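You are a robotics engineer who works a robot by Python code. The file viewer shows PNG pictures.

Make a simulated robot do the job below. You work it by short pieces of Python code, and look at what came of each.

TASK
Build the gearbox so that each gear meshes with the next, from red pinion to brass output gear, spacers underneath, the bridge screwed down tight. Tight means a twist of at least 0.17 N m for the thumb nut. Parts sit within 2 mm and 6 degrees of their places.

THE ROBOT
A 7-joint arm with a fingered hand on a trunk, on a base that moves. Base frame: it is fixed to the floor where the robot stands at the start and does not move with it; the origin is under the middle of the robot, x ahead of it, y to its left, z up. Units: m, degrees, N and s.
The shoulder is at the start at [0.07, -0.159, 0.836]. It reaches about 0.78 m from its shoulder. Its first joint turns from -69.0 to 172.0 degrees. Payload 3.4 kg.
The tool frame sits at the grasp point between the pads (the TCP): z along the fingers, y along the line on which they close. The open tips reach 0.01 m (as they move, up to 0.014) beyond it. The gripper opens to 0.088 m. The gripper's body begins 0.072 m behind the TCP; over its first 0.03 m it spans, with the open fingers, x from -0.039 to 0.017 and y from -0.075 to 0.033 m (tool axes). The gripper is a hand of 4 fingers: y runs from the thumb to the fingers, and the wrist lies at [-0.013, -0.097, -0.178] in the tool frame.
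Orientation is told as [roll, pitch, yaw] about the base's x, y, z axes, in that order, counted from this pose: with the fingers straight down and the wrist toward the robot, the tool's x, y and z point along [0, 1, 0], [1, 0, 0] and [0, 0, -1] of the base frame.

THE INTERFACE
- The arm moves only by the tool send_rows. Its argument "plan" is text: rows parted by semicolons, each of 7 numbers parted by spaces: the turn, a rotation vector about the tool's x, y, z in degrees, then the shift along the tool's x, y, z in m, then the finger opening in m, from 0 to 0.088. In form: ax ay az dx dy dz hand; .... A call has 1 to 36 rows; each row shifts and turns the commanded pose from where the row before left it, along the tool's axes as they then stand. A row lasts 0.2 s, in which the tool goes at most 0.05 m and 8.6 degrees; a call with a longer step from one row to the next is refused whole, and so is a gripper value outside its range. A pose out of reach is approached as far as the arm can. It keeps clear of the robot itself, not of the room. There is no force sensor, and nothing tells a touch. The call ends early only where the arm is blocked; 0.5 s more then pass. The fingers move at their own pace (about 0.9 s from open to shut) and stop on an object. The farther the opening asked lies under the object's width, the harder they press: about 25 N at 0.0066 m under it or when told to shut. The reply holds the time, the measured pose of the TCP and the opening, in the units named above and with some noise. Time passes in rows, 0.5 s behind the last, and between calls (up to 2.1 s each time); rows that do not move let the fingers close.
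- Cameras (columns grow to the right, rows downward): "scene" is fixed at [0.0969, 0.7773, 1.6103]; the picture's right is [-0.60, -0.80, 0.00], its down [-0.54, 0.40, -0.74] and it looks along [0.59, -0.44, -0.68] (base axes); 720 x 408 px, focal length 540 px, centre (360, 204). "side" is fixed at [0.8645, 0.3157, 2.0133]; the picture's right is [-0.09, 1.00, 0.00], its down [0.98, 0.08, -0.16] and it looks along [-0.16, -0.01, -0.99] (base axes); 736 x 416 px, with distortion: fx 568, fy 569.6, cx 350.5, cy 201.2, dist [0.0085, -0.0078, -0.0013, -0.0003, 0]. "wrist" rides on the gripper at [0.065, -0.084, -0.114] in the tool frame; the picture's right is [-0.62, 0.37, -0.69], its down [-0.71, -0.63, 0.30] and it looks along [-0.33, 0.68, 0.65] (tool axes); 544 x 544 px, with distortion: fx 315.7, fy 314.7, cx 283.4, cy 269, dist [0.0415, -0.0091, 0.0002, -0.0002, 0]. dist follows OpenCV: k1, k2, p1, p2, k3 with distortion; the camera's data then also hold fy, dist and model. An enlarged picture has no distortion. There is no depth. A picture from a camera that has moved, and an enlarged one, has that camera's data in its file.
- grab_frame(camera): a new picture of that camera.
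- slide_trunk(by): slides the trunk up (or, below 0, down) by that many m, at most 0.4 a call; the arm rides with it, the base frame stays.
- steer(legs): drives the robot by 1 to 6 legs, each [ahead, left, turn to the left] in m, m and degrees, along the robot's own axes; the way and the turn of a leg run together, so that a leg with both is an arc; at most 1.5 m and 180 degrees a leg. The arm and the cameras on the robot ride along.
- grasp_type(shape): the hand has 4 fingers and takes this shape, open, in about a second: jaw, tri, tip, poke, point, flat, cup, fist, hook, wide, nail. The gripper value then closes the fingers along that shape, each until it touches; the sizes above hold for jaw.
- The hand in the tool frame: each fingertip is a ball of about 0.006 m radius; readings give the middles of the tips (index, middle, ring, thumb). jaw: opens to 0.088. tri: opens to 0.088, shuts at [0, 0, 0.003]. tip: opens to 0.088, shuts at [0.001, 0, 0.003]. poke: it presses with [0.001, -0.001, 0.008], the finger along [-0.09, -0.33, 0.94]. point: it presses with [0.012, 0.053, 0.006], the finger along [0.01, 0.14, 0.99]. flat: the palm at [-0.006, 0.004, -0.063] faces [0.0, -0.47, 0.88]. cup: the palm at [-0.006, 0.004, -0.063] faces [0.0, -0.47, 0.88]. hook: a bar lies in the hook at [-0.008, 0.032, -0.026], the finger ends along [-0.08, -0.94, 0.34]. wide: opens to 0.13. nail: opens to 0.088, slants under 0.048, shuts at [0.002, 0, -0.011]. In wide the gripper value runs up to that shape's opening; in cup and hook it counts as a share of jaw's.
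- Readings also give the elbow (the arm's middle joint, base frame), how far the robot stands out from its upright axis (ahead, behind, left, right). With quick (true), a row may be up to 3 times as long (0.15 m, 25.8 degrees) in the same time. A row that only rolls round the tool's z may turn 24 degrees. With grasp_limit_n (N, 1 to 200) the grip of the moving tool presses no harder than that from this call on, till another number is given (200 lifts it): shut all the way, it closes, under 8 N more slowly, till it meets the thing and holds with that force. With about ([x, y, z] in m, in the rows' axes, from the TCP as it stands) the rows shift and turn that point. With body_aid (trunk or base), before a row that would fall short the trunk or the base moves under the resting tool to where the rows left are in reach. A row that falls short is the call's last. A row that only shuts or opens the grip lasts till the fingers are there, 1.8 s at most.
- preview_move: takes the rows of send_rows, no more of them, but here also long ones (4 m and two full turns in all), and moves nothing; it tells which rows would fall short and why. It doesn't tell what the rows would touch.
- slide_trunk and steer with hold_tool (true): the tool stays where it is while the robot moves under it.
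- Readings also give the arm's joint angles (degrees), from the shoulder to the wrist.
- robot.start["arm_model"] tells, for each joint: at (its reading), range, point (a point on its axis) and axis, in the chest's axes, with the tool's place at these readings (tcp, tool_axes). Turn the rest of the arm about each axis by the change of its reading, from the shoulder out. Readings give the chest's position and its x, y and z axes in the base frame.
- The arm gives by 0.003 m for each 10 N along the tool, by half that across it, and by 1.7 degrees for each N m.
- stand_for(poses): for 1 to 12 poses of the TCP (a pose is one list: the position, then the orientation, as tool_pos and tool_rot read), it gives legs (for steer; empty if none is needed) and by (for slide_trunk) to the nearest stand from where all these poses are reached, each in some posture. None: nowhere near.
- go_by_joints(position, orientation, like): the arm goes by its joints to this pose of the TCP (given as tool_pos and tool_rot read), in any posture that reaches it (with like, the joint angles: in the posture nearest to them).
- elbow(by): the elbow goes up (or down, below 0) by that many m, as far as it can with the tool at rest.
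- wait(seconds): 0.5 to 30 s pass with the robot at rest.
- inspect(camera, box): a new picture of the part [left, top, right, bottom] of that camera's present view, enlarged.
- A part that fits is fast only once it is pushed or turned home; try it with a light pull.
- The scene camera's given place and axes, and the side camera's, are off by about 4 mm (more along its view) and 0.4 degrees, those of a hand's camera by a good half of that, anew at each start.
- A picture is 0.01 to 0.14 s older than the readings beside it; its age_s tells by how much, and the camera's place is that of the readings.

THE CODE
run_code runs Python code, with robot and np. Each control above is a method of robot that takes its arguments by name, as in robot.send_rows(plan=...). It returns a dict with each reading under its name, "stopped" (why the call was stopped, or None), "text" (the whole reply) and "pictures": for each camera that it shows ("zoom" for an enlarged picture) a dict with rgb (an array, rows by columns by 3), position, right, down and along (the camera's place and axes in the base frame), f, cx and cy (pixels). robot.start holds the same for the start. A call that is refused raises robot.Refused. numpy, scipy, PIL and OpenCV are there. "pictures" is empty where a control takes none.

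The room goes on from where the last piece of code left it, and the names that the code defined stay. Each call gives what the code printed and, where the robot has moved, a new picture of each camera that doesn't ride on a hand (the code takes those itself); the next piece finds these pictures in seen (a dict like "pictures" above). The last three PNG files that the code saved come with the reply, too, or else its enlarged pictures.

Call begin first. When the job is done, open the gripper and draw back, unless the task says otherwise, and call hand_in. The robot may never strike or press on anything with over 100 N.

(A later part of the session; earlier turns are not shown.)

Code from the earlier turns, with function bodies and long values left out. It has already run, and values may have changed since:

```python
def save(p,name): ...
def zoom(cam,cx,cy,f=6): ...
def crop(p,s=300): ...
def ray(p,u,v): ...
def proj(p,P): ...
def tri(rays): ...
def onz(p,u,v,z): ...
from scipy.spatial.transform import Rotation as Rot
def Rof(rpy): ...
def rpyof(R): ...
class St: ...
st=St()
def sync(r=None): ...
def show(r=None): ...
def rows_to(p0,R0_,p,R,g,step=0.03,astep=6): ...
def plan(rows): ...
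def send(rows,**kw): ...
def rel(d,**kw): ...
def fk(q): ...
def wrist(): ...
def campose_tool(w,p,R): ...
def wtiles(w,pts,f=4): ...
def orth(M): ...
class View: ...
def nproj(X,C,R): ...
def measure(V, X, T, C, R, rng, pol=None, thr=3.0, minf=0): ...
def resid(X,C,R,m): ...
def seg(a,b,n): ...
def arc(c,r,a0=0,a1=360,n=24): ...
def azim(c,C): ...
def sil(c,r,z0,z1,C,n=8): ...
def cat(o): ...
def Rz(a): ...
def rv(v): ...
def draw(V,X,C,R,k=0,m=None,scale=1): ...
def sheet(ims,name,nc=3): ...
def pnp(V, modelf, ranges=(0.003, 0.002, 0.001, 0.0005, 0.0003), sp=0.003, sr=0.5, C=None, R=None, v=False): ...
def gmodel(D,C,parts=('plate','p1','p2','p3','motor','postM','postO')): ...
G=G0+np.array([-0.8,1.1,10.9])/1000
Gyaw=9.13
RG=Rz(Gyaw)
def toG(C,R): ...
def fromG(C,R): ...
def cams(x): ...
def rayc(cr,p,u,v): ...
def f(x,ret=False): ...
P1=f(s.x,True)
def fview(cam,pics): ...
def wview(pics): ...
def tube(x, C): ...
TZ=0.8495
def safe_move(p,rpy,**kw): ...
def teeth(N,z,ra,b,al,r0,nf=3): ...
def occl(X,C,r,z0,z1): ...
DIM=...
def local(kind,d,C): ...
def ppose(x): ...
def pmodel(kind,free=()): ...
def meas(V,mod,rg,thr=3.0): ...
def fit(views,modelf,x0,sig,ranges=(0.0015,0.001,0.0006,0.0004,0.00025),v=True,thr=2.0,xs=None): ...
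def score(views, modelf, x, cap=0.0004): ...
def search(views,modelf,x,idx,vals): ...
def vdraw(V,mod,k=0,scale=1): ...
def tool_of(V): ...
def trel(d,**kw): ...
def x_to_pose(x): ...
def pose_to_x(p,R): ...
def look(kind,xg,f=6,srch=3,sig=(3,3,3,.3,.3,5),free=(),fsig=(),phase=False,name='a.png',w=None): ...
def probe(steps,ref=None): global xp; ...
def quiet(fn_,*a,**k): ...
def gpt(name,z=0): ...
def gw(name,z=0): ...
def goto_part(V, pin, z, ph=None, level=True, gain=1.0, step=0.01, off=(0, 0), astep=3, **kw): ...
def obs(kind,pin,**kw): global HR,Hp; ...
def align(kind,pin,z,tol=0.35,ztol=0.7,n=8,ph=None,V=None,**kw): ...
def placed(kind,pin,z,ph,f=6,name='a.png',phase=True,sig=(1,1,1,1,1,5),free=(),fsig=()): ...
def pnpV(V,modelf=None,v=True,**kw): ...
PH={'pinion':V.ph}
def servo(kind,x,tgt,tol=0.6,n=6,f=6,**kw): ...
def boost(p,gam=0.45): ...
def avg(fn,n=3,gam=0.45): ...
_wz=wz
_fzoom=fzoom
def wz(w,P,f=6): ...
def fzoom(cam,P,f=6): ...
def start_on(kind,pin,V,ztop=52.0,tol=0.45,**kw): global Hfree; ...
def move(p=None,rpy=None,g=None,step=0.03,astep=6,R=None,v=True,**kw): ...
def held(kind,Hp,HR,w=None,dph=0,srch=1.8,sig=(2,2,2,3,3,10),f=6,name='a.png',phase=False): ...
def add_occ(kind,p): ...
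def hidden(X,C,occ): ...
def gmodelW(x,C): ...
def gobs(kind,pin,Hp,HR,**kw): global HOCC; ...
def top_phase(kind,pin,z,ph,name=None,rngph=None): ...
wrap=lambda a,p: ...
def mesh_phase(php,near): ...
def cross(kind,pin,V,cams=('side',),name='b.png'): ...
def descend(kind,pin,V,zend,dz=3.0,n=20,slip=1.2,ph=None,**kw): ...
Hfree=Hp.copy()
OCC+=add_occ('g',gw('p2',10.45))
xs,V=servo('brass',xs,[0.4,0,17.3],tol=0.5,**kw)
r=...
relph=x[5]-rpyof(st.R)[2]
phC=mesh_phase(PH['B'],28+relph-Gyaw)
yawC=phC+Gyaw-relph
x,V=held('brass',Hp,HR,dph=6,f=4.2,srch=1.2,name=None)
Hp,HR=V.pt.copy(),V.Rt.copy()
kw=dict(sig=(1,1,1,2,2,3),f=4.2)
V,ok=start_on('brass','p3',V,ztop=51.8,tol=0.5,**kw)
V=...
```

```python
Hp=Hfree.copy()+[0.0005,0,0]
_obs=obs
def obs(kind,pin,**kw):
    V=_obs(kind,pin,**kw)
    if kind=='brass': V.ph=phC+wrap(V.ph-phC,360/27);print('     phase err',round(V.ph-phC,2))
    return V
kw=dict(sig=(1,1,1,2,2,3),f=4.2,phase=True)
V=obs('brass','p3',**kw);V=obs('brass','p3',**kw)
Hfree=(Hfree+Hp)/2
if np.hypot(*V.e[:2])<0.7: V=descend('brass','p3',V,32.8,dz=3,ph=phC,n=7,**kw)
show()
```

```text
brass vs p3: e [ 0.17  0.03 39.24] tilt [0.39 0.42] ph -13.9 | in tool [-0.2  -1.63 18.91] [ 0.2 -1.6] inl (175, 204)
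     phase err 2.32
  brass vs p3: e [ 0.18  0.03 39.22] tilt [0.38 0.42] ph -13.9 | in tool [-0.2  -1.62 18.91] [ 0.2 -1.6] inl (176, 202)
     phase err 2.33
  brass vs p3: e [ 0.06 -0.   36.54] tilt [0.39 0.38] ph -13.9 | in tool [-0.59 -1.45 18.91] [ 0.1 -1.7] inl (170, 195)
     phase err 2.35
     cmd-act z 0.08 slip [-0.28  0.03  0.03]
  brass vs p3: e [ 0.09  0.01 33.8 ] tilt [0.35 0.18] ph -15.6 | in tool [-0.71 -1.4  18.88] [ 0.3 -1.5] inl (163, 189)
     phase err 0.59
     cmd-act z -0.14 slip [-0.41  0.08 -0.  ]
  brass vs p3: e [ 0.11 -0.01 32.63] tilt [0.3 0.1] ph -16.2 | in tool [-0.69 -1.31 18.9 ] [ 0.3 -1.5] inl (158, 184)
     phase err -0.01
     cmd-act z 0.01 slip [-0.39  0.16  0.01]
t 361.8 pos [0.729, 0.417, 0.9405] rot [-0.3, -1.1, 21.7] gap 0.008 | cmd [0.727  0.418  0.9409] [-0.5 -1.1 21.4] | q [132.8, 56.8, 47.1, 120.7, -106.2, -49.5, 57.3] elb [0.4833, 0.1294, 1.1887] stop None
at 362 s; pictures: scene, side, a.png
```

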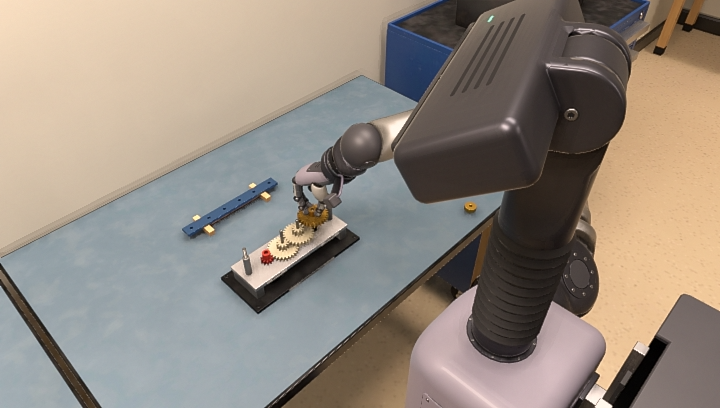

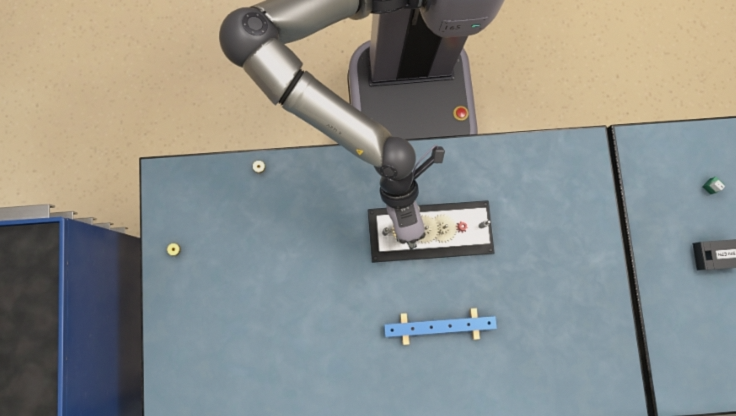

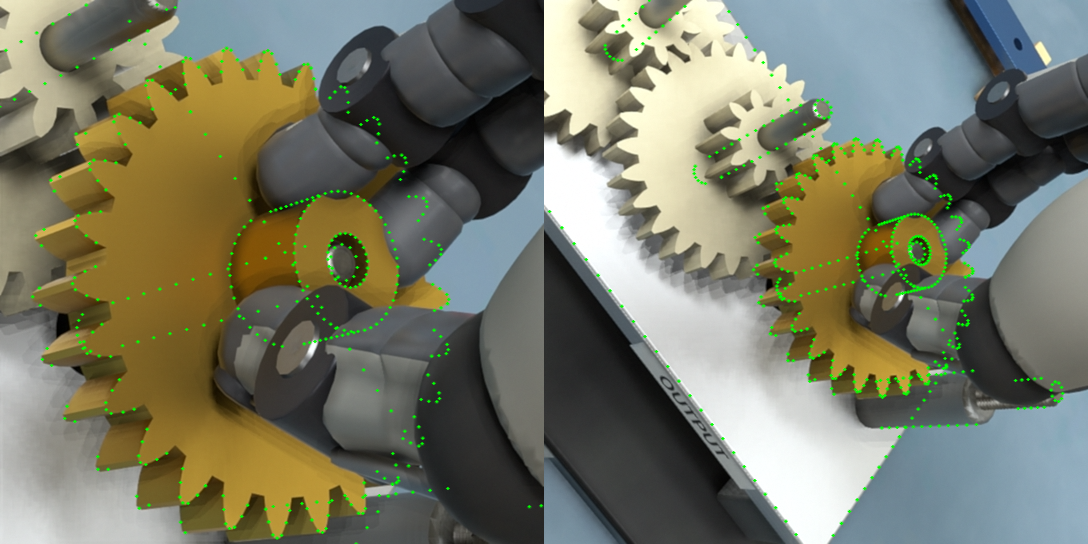

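```python
Hfree=Hp.copy()
V=descend('brass','p3',V,20.9,dz=2.5,ph=phC,n=7,**kw);show()
```

```text
brass vs p3: e [ 0.06  0.01 30.73] tilt [0.3  0.06] ph -14.8 | in tool [-0.89 -1.15 18.89] [ 0.3 -1.5] inl (162, 190)
     phase err 1.46
     cmd-act z -0.57 slip [-0.2   0.17 -0.01]
  brass vs p3: e [ 0.06  0.02 27.54] tilt [0.64 0.16] ph -18.7 | in tool [-0.62 -1.09 18.94] [ 0.1 -1.8] inl (157, 182)
     phase err -2.51
     cmd-act z 0.06 slip [0.08 0.23 0.05]
  brass vs p3: e [ 0.04  0.   25.71] tilt [0.52 0.22] ph -16.3 | in tool [-0.71 -1.02 18.93] [ 0.3 -1.7] inl (156, 190)
     phase err -0.05
     cmd-act z -0.59 slip [-0.01  0.29  0.04]
  brass vs p3: e [ 0.04  0.01 23.45] tilt [0.61 0.25] ph -16.5 | in tool [-0.62 -1.03 18.92] [ 0.4 -1.7] inl (157, 191)
     phase err -0.26
     cmd-act z -0.82 slip [0.07 0.28 0.03]
  brass vs p3: e [ 0.07  0.01 20.95] tilt [0.5  0.23] ph -16.6 | in tool [-0.52 -1.05 18.92] [ 0.4 -1.7] inl (162, 193)
     phase err -0.39
     cmd-act z -0.82 slip [0.18 0.26 0.02]
t 366.0 pos [0.7293, 0.4167, 0.9292] rot [-0.5, -1.2, 23.1] gap 0.0077 | cmd [0.7274 0.4181 0.9284] [-0.5 -1.1 22.7] | q [131.7, 56.8, 46.1, 120.8, -107.8, -47.7, 56.9] elb [0.4887, 0.132, 1.1807] stop None
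at 366 s; pictures: scene, side, a.png
```

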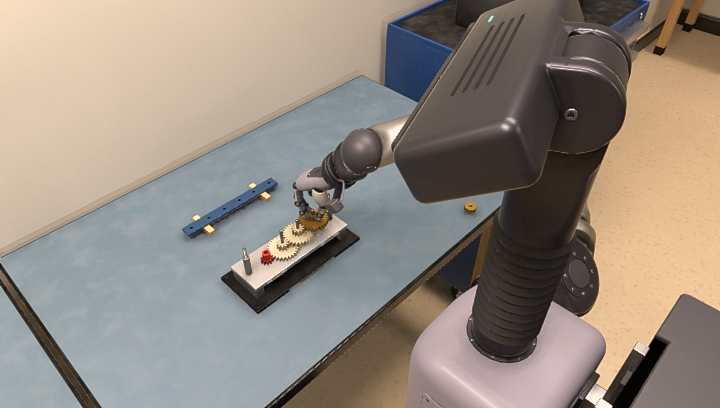

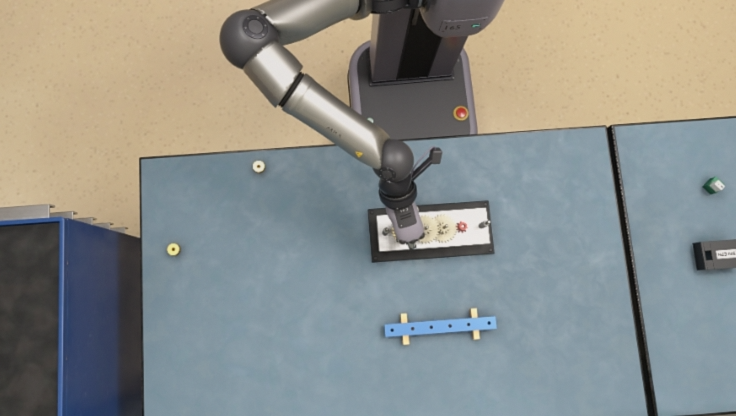

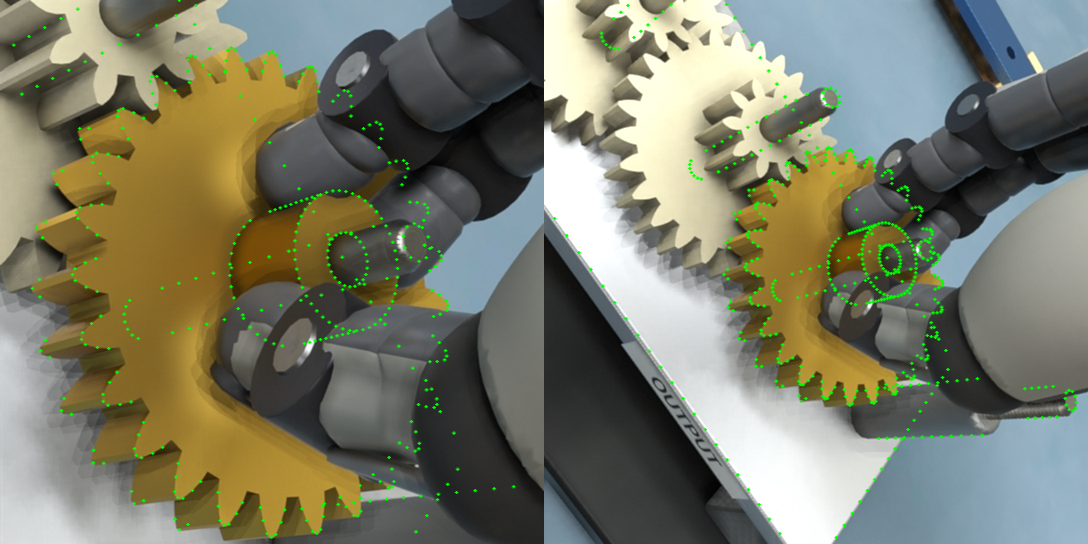

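```python
rel([0,0,-0.0003],v=False)
move(g=0.028,v=False);robot.wait(seconds=0.5)
rel([0,0,0.075],step=0.008)
OCC+=add_occ('brass',gw('p3',20.9))
V=placed('brass','p3',20.9,-16.5,f=4.2,name=None,sig=(1,1,1,1,1,3));PH['C']=V.ph
bc=np.mean([P1[f'h{i}'] for i in range(6)],0);print(bc)
safe_move([0.86,0.30,1.03],[0,0,9.13],g=0.045,step=0.02,astep=4)
for k,(kind,pin,z) in {'pinion':('pinion','motor',0),'A':('g','p1',0),'B':('g','p2',10.45),'C':('brass','p3',20.9)}.items():
    PH[k]=top_phase(kind,pin,z,PH[k],rngph=None if kind!='g' else 12)
print('mesh errors',[round(wrap(PH[b]-mesh_phase(PH[a],PH[b]),360/27),2) for a,b in [('pinion','A'),('A','B'),('B','C')]])
sheet([_fzoom('side',gw('p1',20)+[0,-0.015,0])['rgb'],_fzoom('scene',gw('p1',20)+[0,-0.015,0],5)['rgb']],'b.png')
```

```text
t 371.2 pos [0.7281, 0.4166, 1.002] rot [-0.5, -1.0, 23.1] gap 0.0288 | cmd [0.7274 0.4181 1.0031] [-0.5 -1.1 22.7] | q [140.5, 56.7, 49.7, 117.9, -93.1, -54.2, 47.5] elb [0.473, 0.1261, 1.2044] stop None
  placed brass on p3: e [ 0.47  0.   20.52] tilt [ 0.05 -0.11] ph -17.8 (210, 230) n 305
[0.9084 0.5003 0.8678]
t 373.5 pos [0.8627, 0.2985, 1.0311] rot [0.5, 0.1, 9.5] gap 0.0444 | cmd [0.86 0.3  1.03] [0.  0.  9.1] | q [130.3, 52.0, 52.4, 79.6, -80.4, -56.1, 24.5] elb [0.4992, 0.1507, 1.1939] stop None
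  top pinion on motor: e [ 0.15 -0.05  0.91] tilt [-0.03  0.05] ph 4.66
  top g on p1: e [ 0.07 -0.04  0.82] tilt [-0.02  0.06] ph -5.09
  top g on p2: e [ 0.27  0.02 11.26] tilt [0.01 0.09] ph -0.01
  top brass on p3: e [ 0.3   0.02 21.66] tilt [0.18 0.29] ph -17.87
mesh errors [np.float64(-0.03), np.float64(1.44), np.float64(-1.2)]
at 373 s; pictures: scene, side, b.png
```

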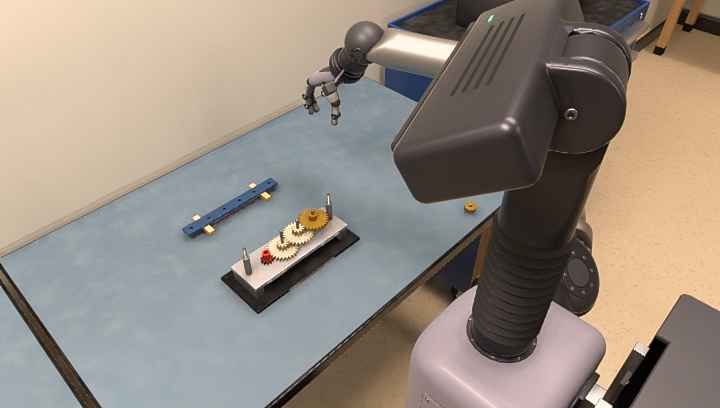

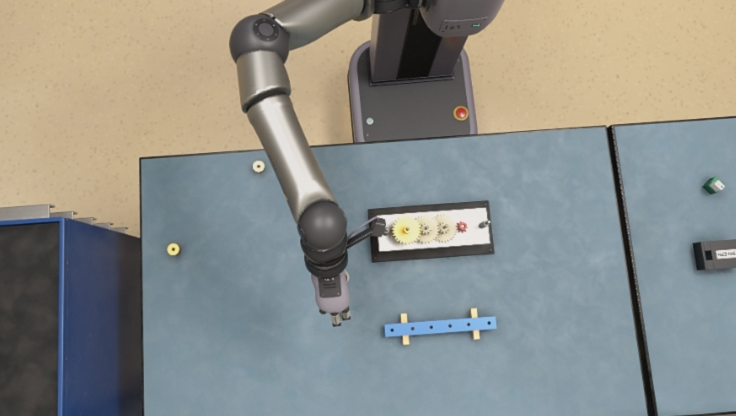

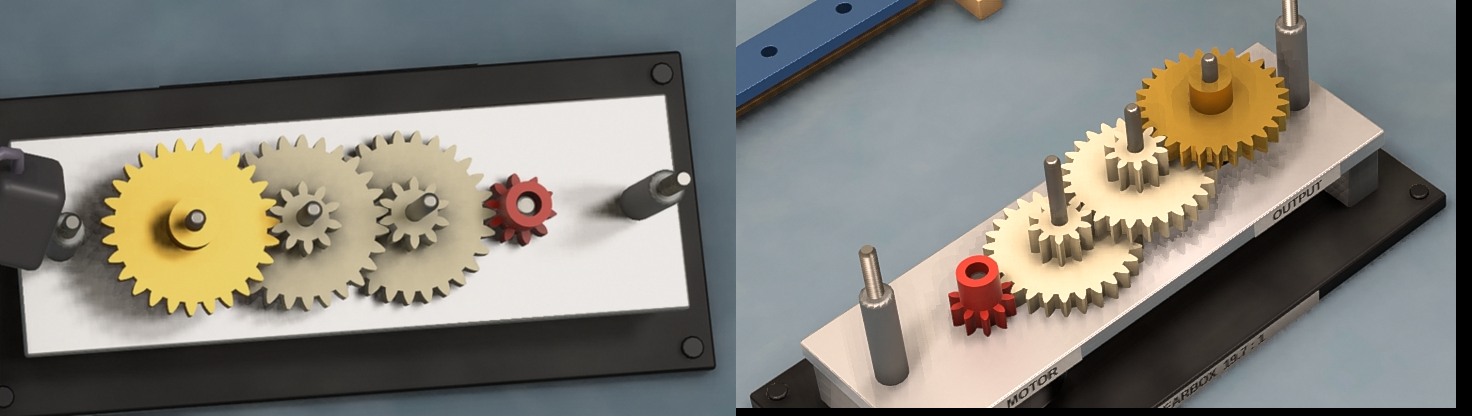

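```python
DIM['bridge']=dict(h=6.0,L=218.0,W=24.5,rb=3.4,s=37.0,sp=96.0)
_local=local
def local(kind,d,C):
    if kind!='bridge': return _local(kind,d,C)
    h,l,w=d['h']/1000,d['L']/2000,d['W']/2000;o=[]
    cs=[[w,-l],[w,l],[-w,l],[-w,-l]];nr=[(1,0),(0,1),(-1,0),(0,-1)]
    vis=[]
    for i in range(4):
        a,b=cs[i],cs[(i+1)%4];n=60 if i%2==0 else 10
        o.append(seg([*a,h],[*b,h],n));vis.append(np.ones(n,bool))
        o.append(seg([*a,0],[*b,0],n));vis.append(np.full(n,np.dot(nr[i],C[:2]-np.array(a))>0.02))
    for y in(-d['sp'],-1.5*d['s'],-.5*d['s'],.5*d['s'],1.5*d['s'],d['sp']):
        o.append(arc([0,y/1000,h],d['rb']/1000,n=20));vis.append(np.ones(20,bool))
    X,T=cat(o);return X,T,np.concatenate(vis)
vs=[fview('scene',[_fzoom('scene',bc)]),fview('side',[_fzoom('side',bc)])]
fr=('h','L','W','rb','s','sp')
xb,ms=fit(vs,pmodel('bridge',fr),np.r_[bc*1000-[0,0,6],0,0,9.06,[DIM['bridge'][k] for k in fr]],[1,1,2,.1,.1,.5,1.5,2,1,.4,.3,.3],ranges=(0.0015,0.001,0.0006,0.0005))
sheet([vdraw(V_,pmodel('bridge',fr)(xb,V_.C)) for V_ in vs],'b.png')
DIM['bridge'].update({k:xb[6+i] for i,k in enumerate(fr[:4])})
bp=xb[:3]/1000
safe_move(bp+[0,0,0.12],[0,0,xb[5]],step=0.02)
move(bp+[0,0,0.035],step=0.012);robot.wait(seconds=0.5)
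w=wrist();save(w,'a.png')
```

```text
fit [908.49 500.32 861.66   0.08  -0.2    9.09   5.85 219.45  23.79   3.29  36.96  95.89] sd [0.02 0.03 0.06 0.03 0.09 0.02 0.07 0.09 0.04 0.02 0.03 0.05] n 660 inl 660
t 376.8 pos [0.9111, 0.5008, 0.9804] rot [0.2, 0.1, 9.5] gap 0.0444 | cmd [0.9085 0.5003 0.9817] [0.  0.  9.1] | q [114.2, 18.0, 55.3, 56.5, -78.1, -51.2, 38.7] elb [0.5733, 0.3058, 1.1822] stop None
t 379.0 pos [0.911, 0.5001, 0.8957] rot [0.2, 0.1, 9.5] gap 0.0444 | cmd [0.9085 0.5003 0.8967] [0.  0.  9.1] | q [107.5, 17.9, 50.8, 59.4, -84.1, -42.1, 46.2] elb [0.5848, 0.3059, 1.1515] stop None
at 380 s; pictures: scene, side, b.png, a.png
```

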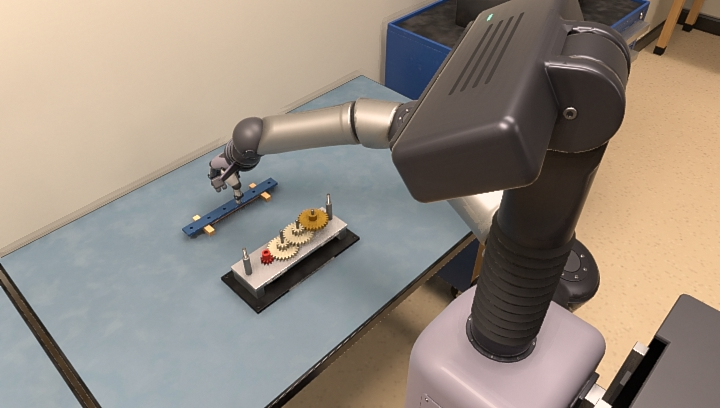

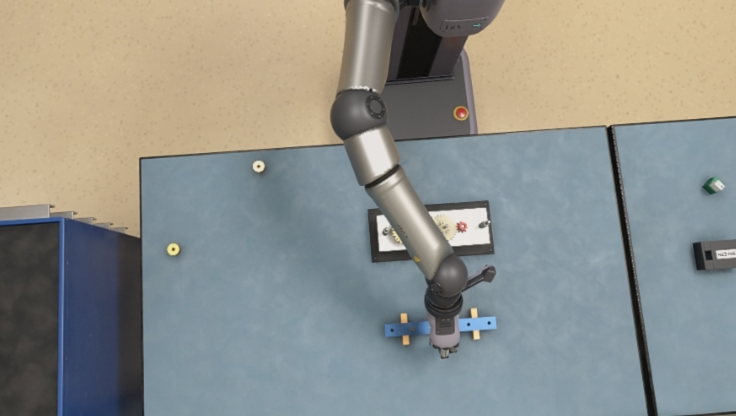

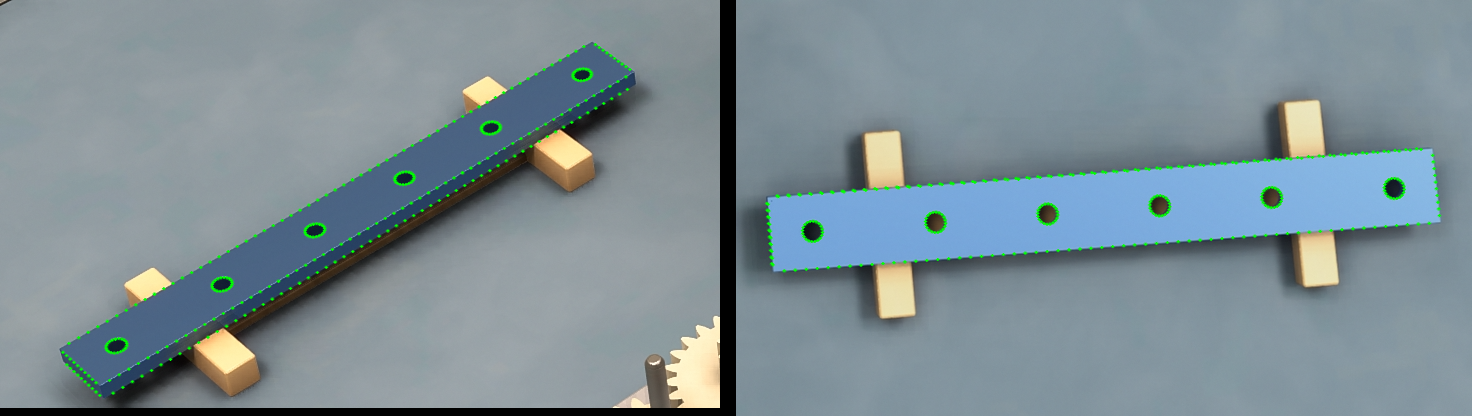

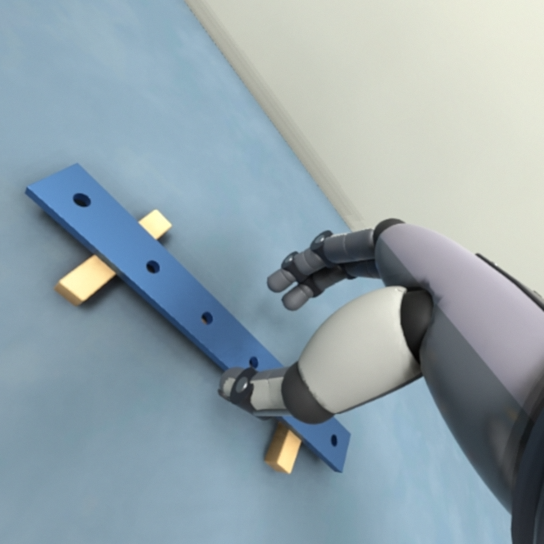

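```python
def btiles(w,p,R,ys=(92,35,-90),f=3.5): return [_wz(w,p+R@np.array([0,y/1000,0.004]),f) for y in ys]
def blook(xg=None,H=None,sig=(3,3,3,1,1,1),free=(),fsig=(),name='a.png',srch=2.4):
    w=wrist()
    if H is not None:
        tp,tR=tool_of(wview([w]));xg=pose_to_x(tp+tR@H[0],tR@H[1])
    V=wview(btiles(w,*ppose(xg))+[w]);V.minf=600;mf=pmodel('bridge',free);ex=[DIM['bridge'][k] for k in free]
    x,ms=fit([V],mf,np.r_[xg[:6],ex],list(sig)+list(fsig),ranges=(0.003,0.002,0.001,0.0006,0.0004,0.0003))
    tp,tR=tool_of(V);p,R=ppose(x);V.pt,V.Rt=tR.T@(p-tp),tR.T@R
    print('  bridge in tool',(V.pt*1000).round(2),'axis',np.degrees(-V.Rt[:2,2]).round(2),'yaw',round(np.degrees(-V.Rt[1,1]),2))
    if name: sheet([vdraw(V,mf(x,V.C),k) for k in range(3)],name)
    return x,V
fr=('h','L','W','rb')
x,V=blook(xb[:6],free=fr,fsig=(.3,.5,.3,.3),sig=(3,3,3,.3,.3,.5))
DIM['bridge'].update({k:x[6+i] for i,k in enumerate(fr)})
```

```text
fit [909.98 499.19 862.53  -0.    -0.08   9.16   5.83 219.84  23.97   3.35] sd [0.03 0.02 0.08 0.04 0.2  0.01 0.06 0.08 0.05 0.01] n 262 inl 260
  bridge in tool [ 0.51 -2.21 34.51] axis [-0.22 -0.03] yaw -0.42
at 380 s; pictures: a.png
```

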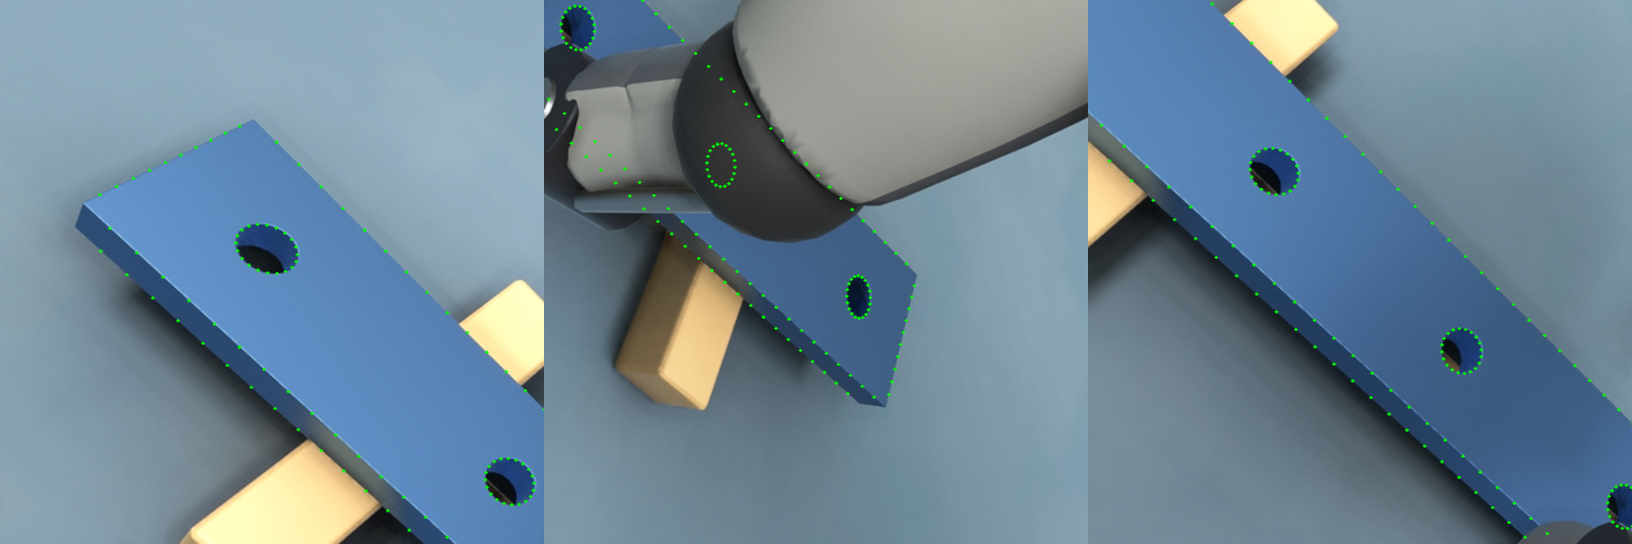

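```python
tgt=np.array([0.4,-0.8,5.0])
for tz,tol in[(14,1.0),(5.0,0.55)]:
    for i in range(6):
        e=V.pt*1000-[tgt[0],tgt[1],tz];print('err',e.round(2))
        if np.abs(e).max()<tol: break
        trel(e/1000*(1 if np.abs(e).max()>1.5 else 0.8),step=0.004,v=False)
        x,V=quiet(blook,xb[:6],sig=(3,3,3,.3,.3,.5),name=None)
H=(V.pt.copy(),V.Rt.copy())
r=move(g=0.0,grasp_limit_n=7.5);r=robot.wait(seconds=1);print(r['finger_gap'],r['fingertips'])
x,V=blook(H=H,sig=(2,2,2,2,3,3),name=None);H=(V.pt.copy(),V.Rt.copy())
r=rel([0,0,0.008],step=0.002);print(r['fingertips'])
for i in range(3):
    x,V=blook(H=H,sig=(2,2,2,3,4,3));H=(V.pt.copy(),V.Rt.copy());r=robot.wait(seconds=1.5)
```

```text
err [ 0.11 -1.41 20.51]
err [1.01 0.55 1.18]
err [-0.49  0.26 -0.35]
err [-0.49  0.26  8.65]
err [ 0.68 -0.46  0.49]
err [ 0.23 -0.08 -0.71]
err [-0.46  0.35 -0.22]
t 385.4 pos [0.9075, 0.5009, 0.8674] rot [0.2, 0.1, 9.5] gap 0.0215 | cmd [0.9072 0.5013 0.8667] [0.  0.  9.1] | q [105.3, 17.0, 48.5, 59.6, -85.7, -38.7, 49.1] elb [0.586, 0.3123, 1.1383] stop None
0.0198 [[0.0068, 0.0167, 0.0033], [-0.008, 0.0143, 0.0023], [-0.0202, -0.0048, -0.0546], [-0.0006, -0.0168, 0.0022]]
fit [907.57 500.65 862.56   0.15   0.04   7.79] sd [0.02 0.02 0.02 0.02 0.07 0.01] n 251 inl 251
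  bridge in tool [-0.36 -1.29  4.92] axis [-0.22 -0.09] yaw -1.7
t 387.8 pos [0.9083, 0.4993, 0.8763] rot [0.2, 0.1, 9.5] gap 0.0198 | cmd [0.9072 0.5013 0.8747] [0.  0.  9.1] | q [106.3, 17.6, 49.5, 59.9, -85.3, -40.1, 48.2] elb [0.585, 0.3072, 1.1427] stop None
[[0.0068, 0.0167, 0.0033], [-0.008, 0.0143, 0.0023], [-0.0205, -0.0039, -0.055], [-0.0006, -0.0168, 0.0022]]
fit [909.33 499.48 870.9    0.41   0.28   8.04] sd [0.02 0.02 0.02 0.02 0.07 0.01] n 250 inl 250
  bridge in tool [-0.35 -1.29  5.11] axis [ 0.17 -0.17] yaw -1.52
fit [909.27 499.58 870.75   0.43   0.32   8.05] sd [0.02 0.02 0.02 0.02 0.07 0.01] n 251 inl 250
  bridge in tool [-0.35 -1.29  5.11] axis [ 0.17 -0.18] yaw -1.51
fit [909.02 499.44 870.8    2.76  -0.29   8.16] sd [0.02 0.02 0.02 0.02 0.07 0.01] n 253 inl 253
  bridge in tool [-0.45 -1.55  4.96] axis [2.38 0.81] yaw -1.38
at 392 s; pictures: scene, side, a.png
```

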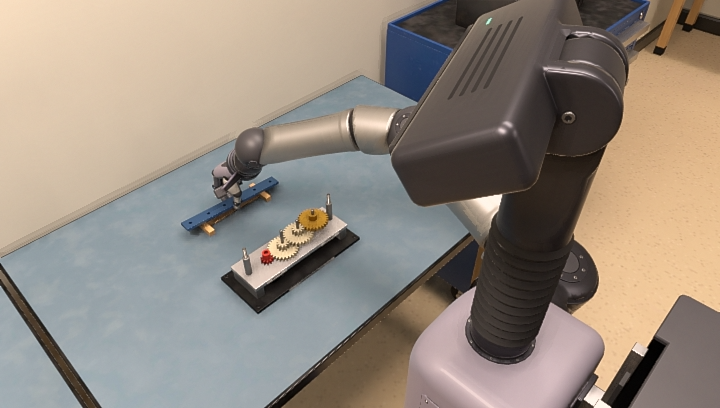

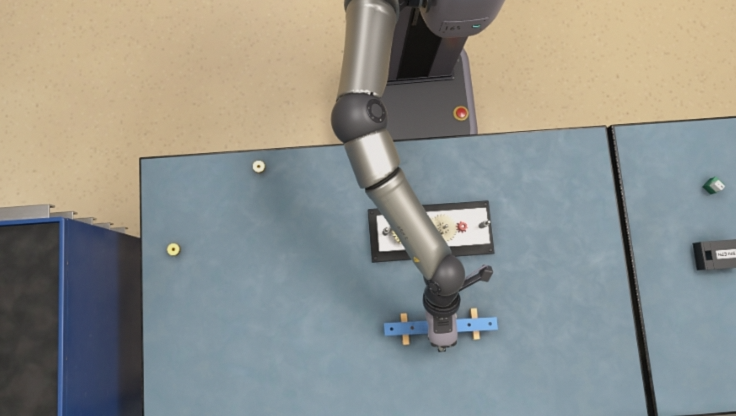

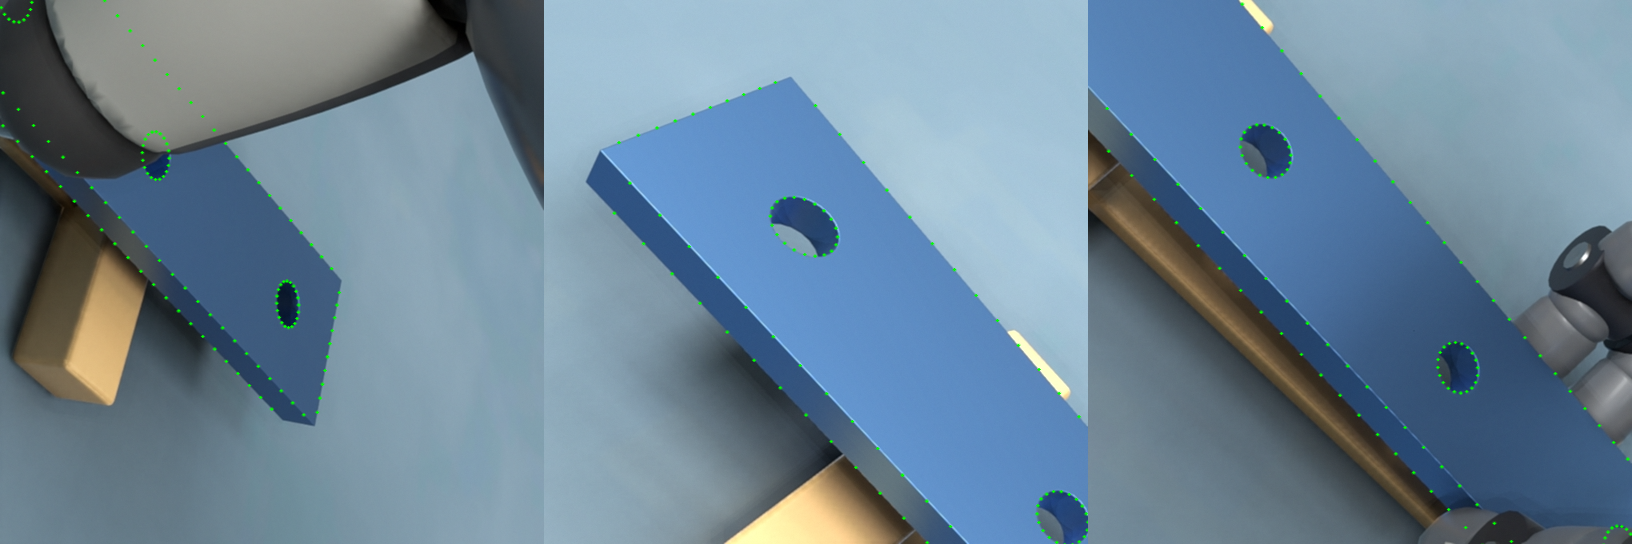

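```python
for i in range(6):
    x,V=quiet(blook,H=H,sig=(2,2,2,3,4,3),name=None);H=(V.pt.copy(),V.Rt.copy())
    print((V.pt*1000).round(2),np.degrees(-V.Rt[:2,2]).round(2),round(np.degrees(-V.Rt[1,1]),2),r['finger_gap'],r['fingertips']);r=robot.wait(seconds=2)
```

```text
[-0.45 -1.55  4.97] [2.3  0.83] -1.38 0.0204 [[0.0068, 0.0141, 0.0023], [-0.008, 0.0143, 0.0023], [-0.0205, -0.0039, -0.055], [-0.0004, -0.0166, 0.0027]]
[-0.73 -1.5   4.76] [ 2.63 -0.46] 0.19 0.0211 [[0.0068, 0.0141, 0.0023], [-0.008, 0.0143, 0.0023], [-0.0205, -0.0039, -0.055], [-0.001, -0.0167, 0.0022]]
[-0.45 -1.45  5.01] [2.27 0.17] -1.38 0.0205 [[0.0062, 0.0148, 0.0031], [-0.0066, 0.0144, 0.002], [-0.0205, -0.0039, -0.055], [0.0001, -0.0171, 0.0022]]
[-0.44 -1.45  5.01] [2.28 0.17] -1.38 0.0205 [[0.0062, 0.0148, 0.0031], [-0.0066, 0.0144, 0.002], [-0.0205, -0.0039, -0.055], [0.0001, -0.0171, 0.0022]]
[-0.44 -1.45  5.  ] [2.28 0.17] -1.38 0.0205 [[0.0062, 0.0148, 0.0031], [-0.0066, 0.0144, 0.002], [-0.0205, -0.0039, -0.055], [0.0001, -0.0171, 0.0022]]
[-0.44 -1.45  5.  ] [2.28 0.17] -1.38 0.0205 [[0.0062, 0.0148, 0.0031], [-0.0066, 0.0144, 0.002], [-0.0205, -0.0039, -0.055], [0.0001, -0.0171, 0.0022]]
at 404 s; pictures: scene, side, 1265_zoom.png, 1266_zoom.png, 1267_zoom.png
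```

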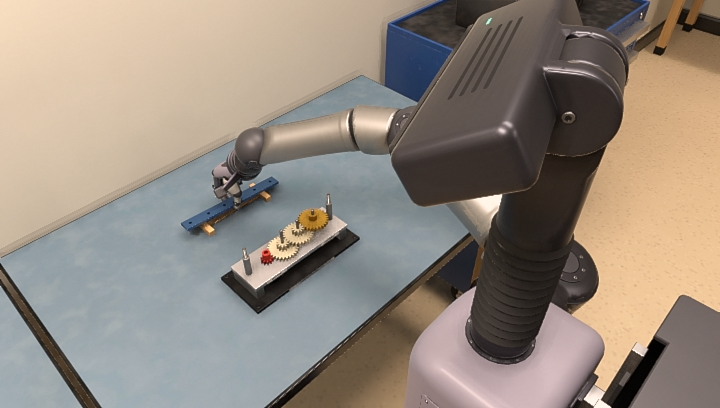

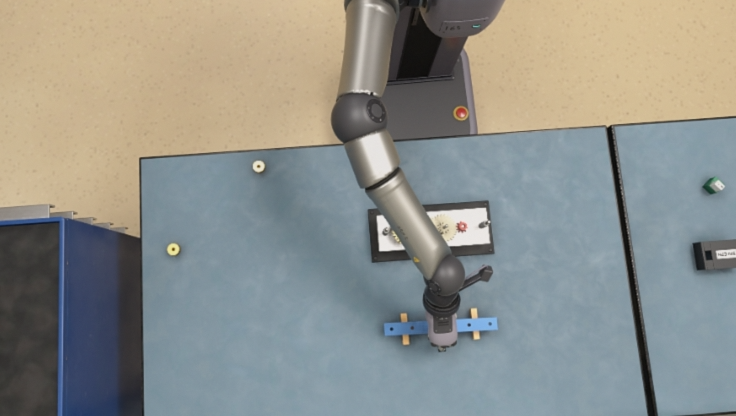

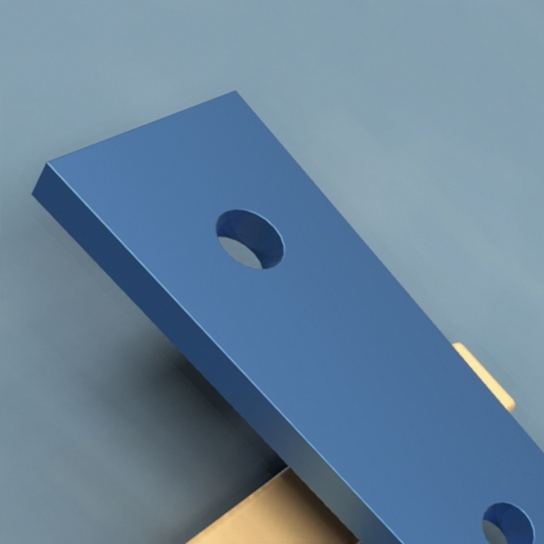

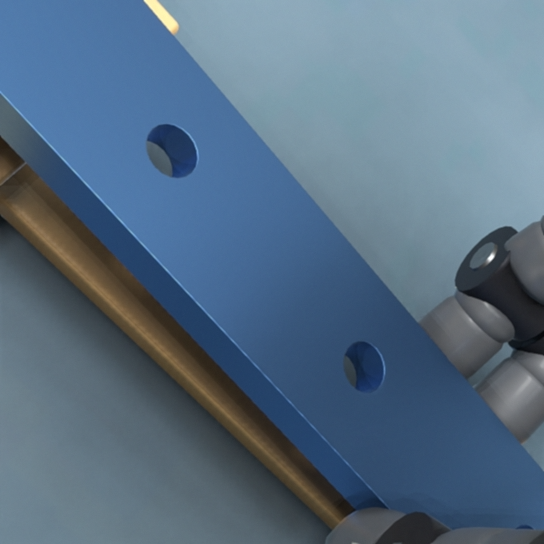

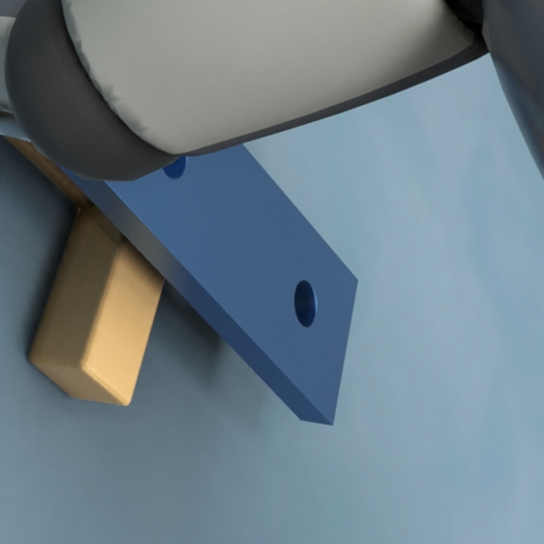

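```python
rel([0,0,0.125],step=0.012,v=False)
safe_move(G+[0,0,0.108],[0,0,10.5],step=0.012,astep=3);robot.wait(seconds=0.5)
BOCC=None
_gm=gmodelW
def gmodelW(x,C):
    X,T,vis=_gm(x,C)
    if BOCC is not None:
        p,R=BOCC;Xl=(X-p)@R;Cl=R.T@(C-p)
        for z in(0,0.003,0.006):
            s=(z-Xl[:,2])/(Cl[2]-Xl[:,2]);P=Xl+s[:,None]*(Cl-Xl)
            vis=vis&~((s>0)&(abs(P[:,0])<0.0145)&(abs(P[:,1])<0.112))
    return X,T,vis
def bobs(name='a.png',sig=(2,2,2,3,4,3),v=True):
    global H,BOCC
    w=wrist();tp,tR=tool_of(wview([w]));xg=pose_to_x(tp+tR@H[0],tR@H[1])
    V=wview(btiles(w,*ppose(xg))+[_wz(w,gw('motor',15),2.2),_wz(w,gw('p3',15),2.5),w]);V.minf=600
    mf=pmodel('bridge');x,ms=fit([V],mf,xg,sig,ranges=(0.004,0.0025,0.0015,0.0008,0.0004,0.0003),v=False)
    p,R=ppose(x);H=(tR.T@(p-tp),tR.T@R);BOCC=(p,R);nb=len(ms[0][0])
    pnpV(V,v=False);BOCC=None
    tp,tR=tool_of(V);V.tp,V.tR=tp,tR;V.p,V.Rp=tp+tR@H[0],tR@H[1];V.x=pose_to_x(V.p,V.Rp)
    V.e=RG.T@(V.p-G)*1000;V.tilt=np.degrees(RG.T@V.Rp[:,2])[:2];V.ph=V.x[5]-Gyaw
    V.eM=RG.T@(V.p+V.Rp@[0,0.096,0]-gw('postM'))*1000;V.eO=RG.T@(V.p+V.Rp@[0,-0.096,0]-gw('postO'))*1000
    if v: print('  bridge M',V.eM.round(2),'O',V.eO.round(2),'roll',V.tilt[0].round(2),'| in tool',(H[0]*1000).round(2),np.degrees(-H[1][:2,2]).round(2),round(np.degrees(-H[1][1,1]),2),V.pq,nb,'lag',round((st.p[2]-tp[2])*1000,1))
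    if name:
        mod=mf(V.x,V.C);BOCC=(V.p,V.Rp);gm=gmodelW(None,V.C);BOCC=None;X=np.vstack([mod[0][mod[2]],gm[0][gm[2]]])
        sheet([draw(V,X,V.C,V.R,k) for k in range(5)],name)
    return V
def bgoto(V,z,gain=1.0,pitch=0,step=0.008,roll=True):
    Rt=RG@rv([pitch,0,0])
    dv=Rot.from_matrix(Rt@V.Rp.T).as_rotvec()
    if not roll:
        a=RG[:,1];dv=dv-a*(dv@a)
    dR=Rot.from_rotvec(dv*gain).as_matrix();tgt=G+[0,0,z/1000];d=tgt-V.p;d[:2]*=gain
    move(st.p+d+(dR-np.eye(3))@(V.tp-V.p),R=dR@st.R,step=step,astep=1.5,v=False)
V=bobs()
```

```text
t 410.9 pos [0.7223, 0.4676, 1.0005] rot [0.3, 0.1, 10.8] gap 0.0185 | cmd [0.7209 0.4704 0.9973] [ 0.   0.  10.5] | q [141.8, 40.9, 47.7, 116.7, -94.3, -55.5, 72.2] elb [0.4909, 0.1898, 1.2525] stop None
  bridge M [ -0.59  -4.65 103.97] O [  1.19  -4.64 103.69] roll 0.54 | in tool [-0.75 -1.29  5.54] [-0.02 -0.47] -1.26 (224, 237) 262 lag -1.4
at 411 s; pictures: scene, side, a.png
```

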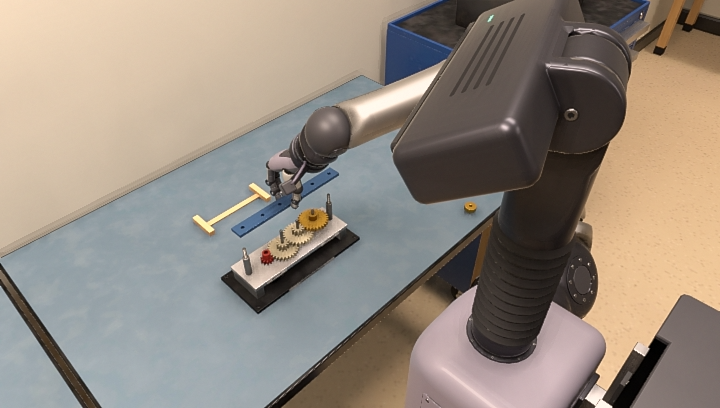

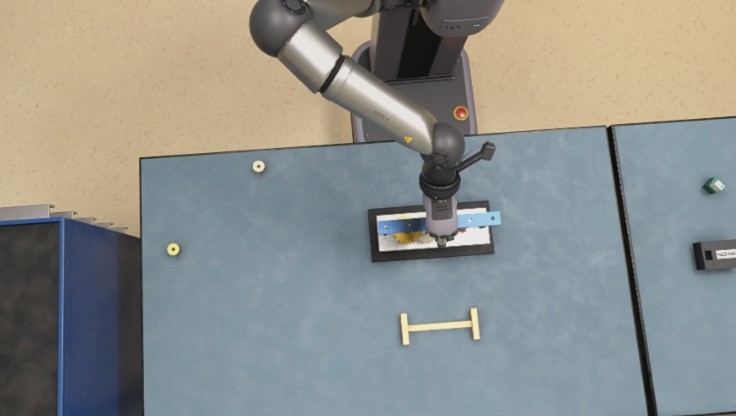

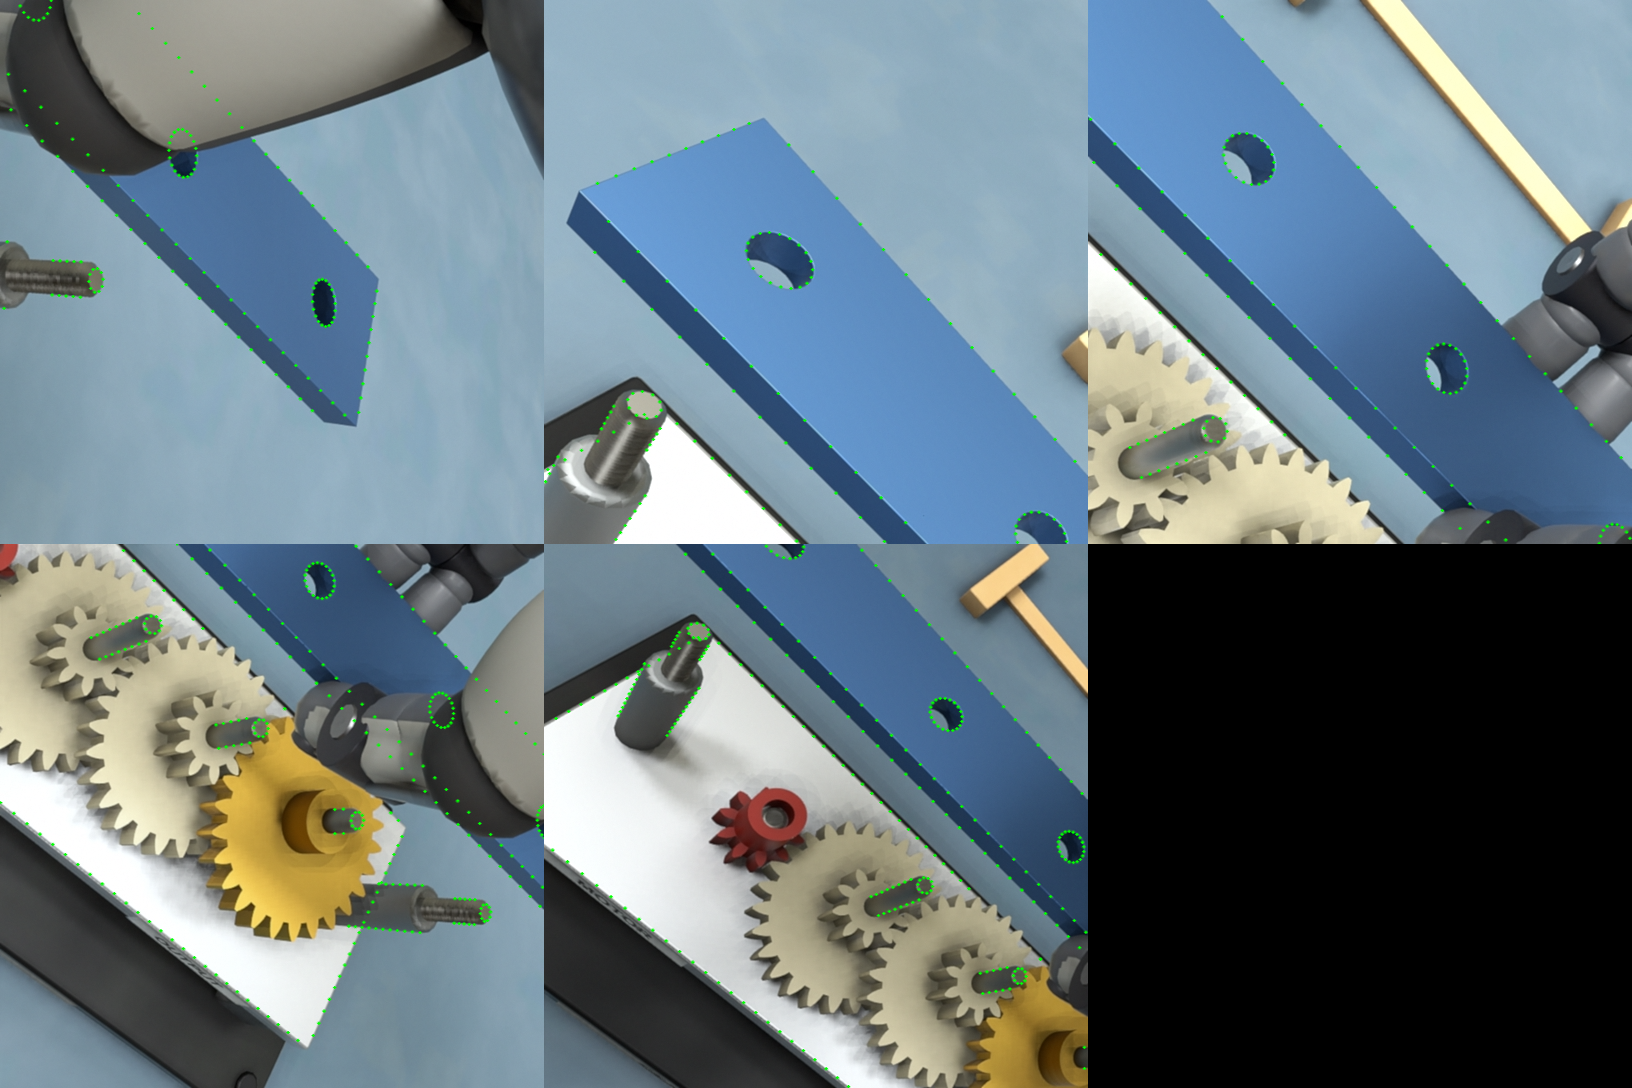

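```python
bgoto(V,74);V=bobs(name=None)
for i in range(7):
    bgoto(V,66.3,gain=0.9);V=bobs(name=None)
    if max(np.hypot(*V.eM[:2]),np.hypot(*V.eO[:2]))<0.6 and abs(V.e[2]-66.3)<1 and min(V.eM[2],V.eO[2])>64.3: break
V=bobs()
cross('bridge','p1',V,name=None)
print(V.e)
```

```text
bridge M [-0.04  0.78 72.02] O [-0.2   0.79 72.66] roll 0.17 | in tool [-0.75 -1.3   5.55] [-0.03 -0.49] -1.27 (129, 134) 265 lag 0.3
  bridge M [ 0.12  0.59 67.18] O [-0.04  0.59 66.49] roll -0.08 | in tool [-0.76 -1.3   5.54] [-0.06 -0.5 ] -1.27 (118, 124) 265 lag -0.3
  bridge M [ 0.05  0.43 66.31] O [-0.08  0.43 65.54] roll -0.1 | in tool [-0.75 -1.28  5.56] [-0.03 -0.49] -1.27 (110, 114) 265 lag 0.1
  bridge M [ 0.02  0.44 66.23] O [-0.11  0.44 65.53] roll -0.15 | in tool [-0.75 -1.29  5.55] [-0.03 -0.49] -1.27 (108, 115) 266 lag 0.2
fit [720.74 470.65 955.17   0.21  -0.12   9.11] sd [0.03 0.04 0.05 0.05 0.05 0.02] n 235 inl 235
  by ('side',) [ -0.11 -18.26  65.87] wrist [-0.04  0.44 65.88]
[-0.0445  0.4407 65.8809]
at 414 s; pictures: scene, side, a.png
```

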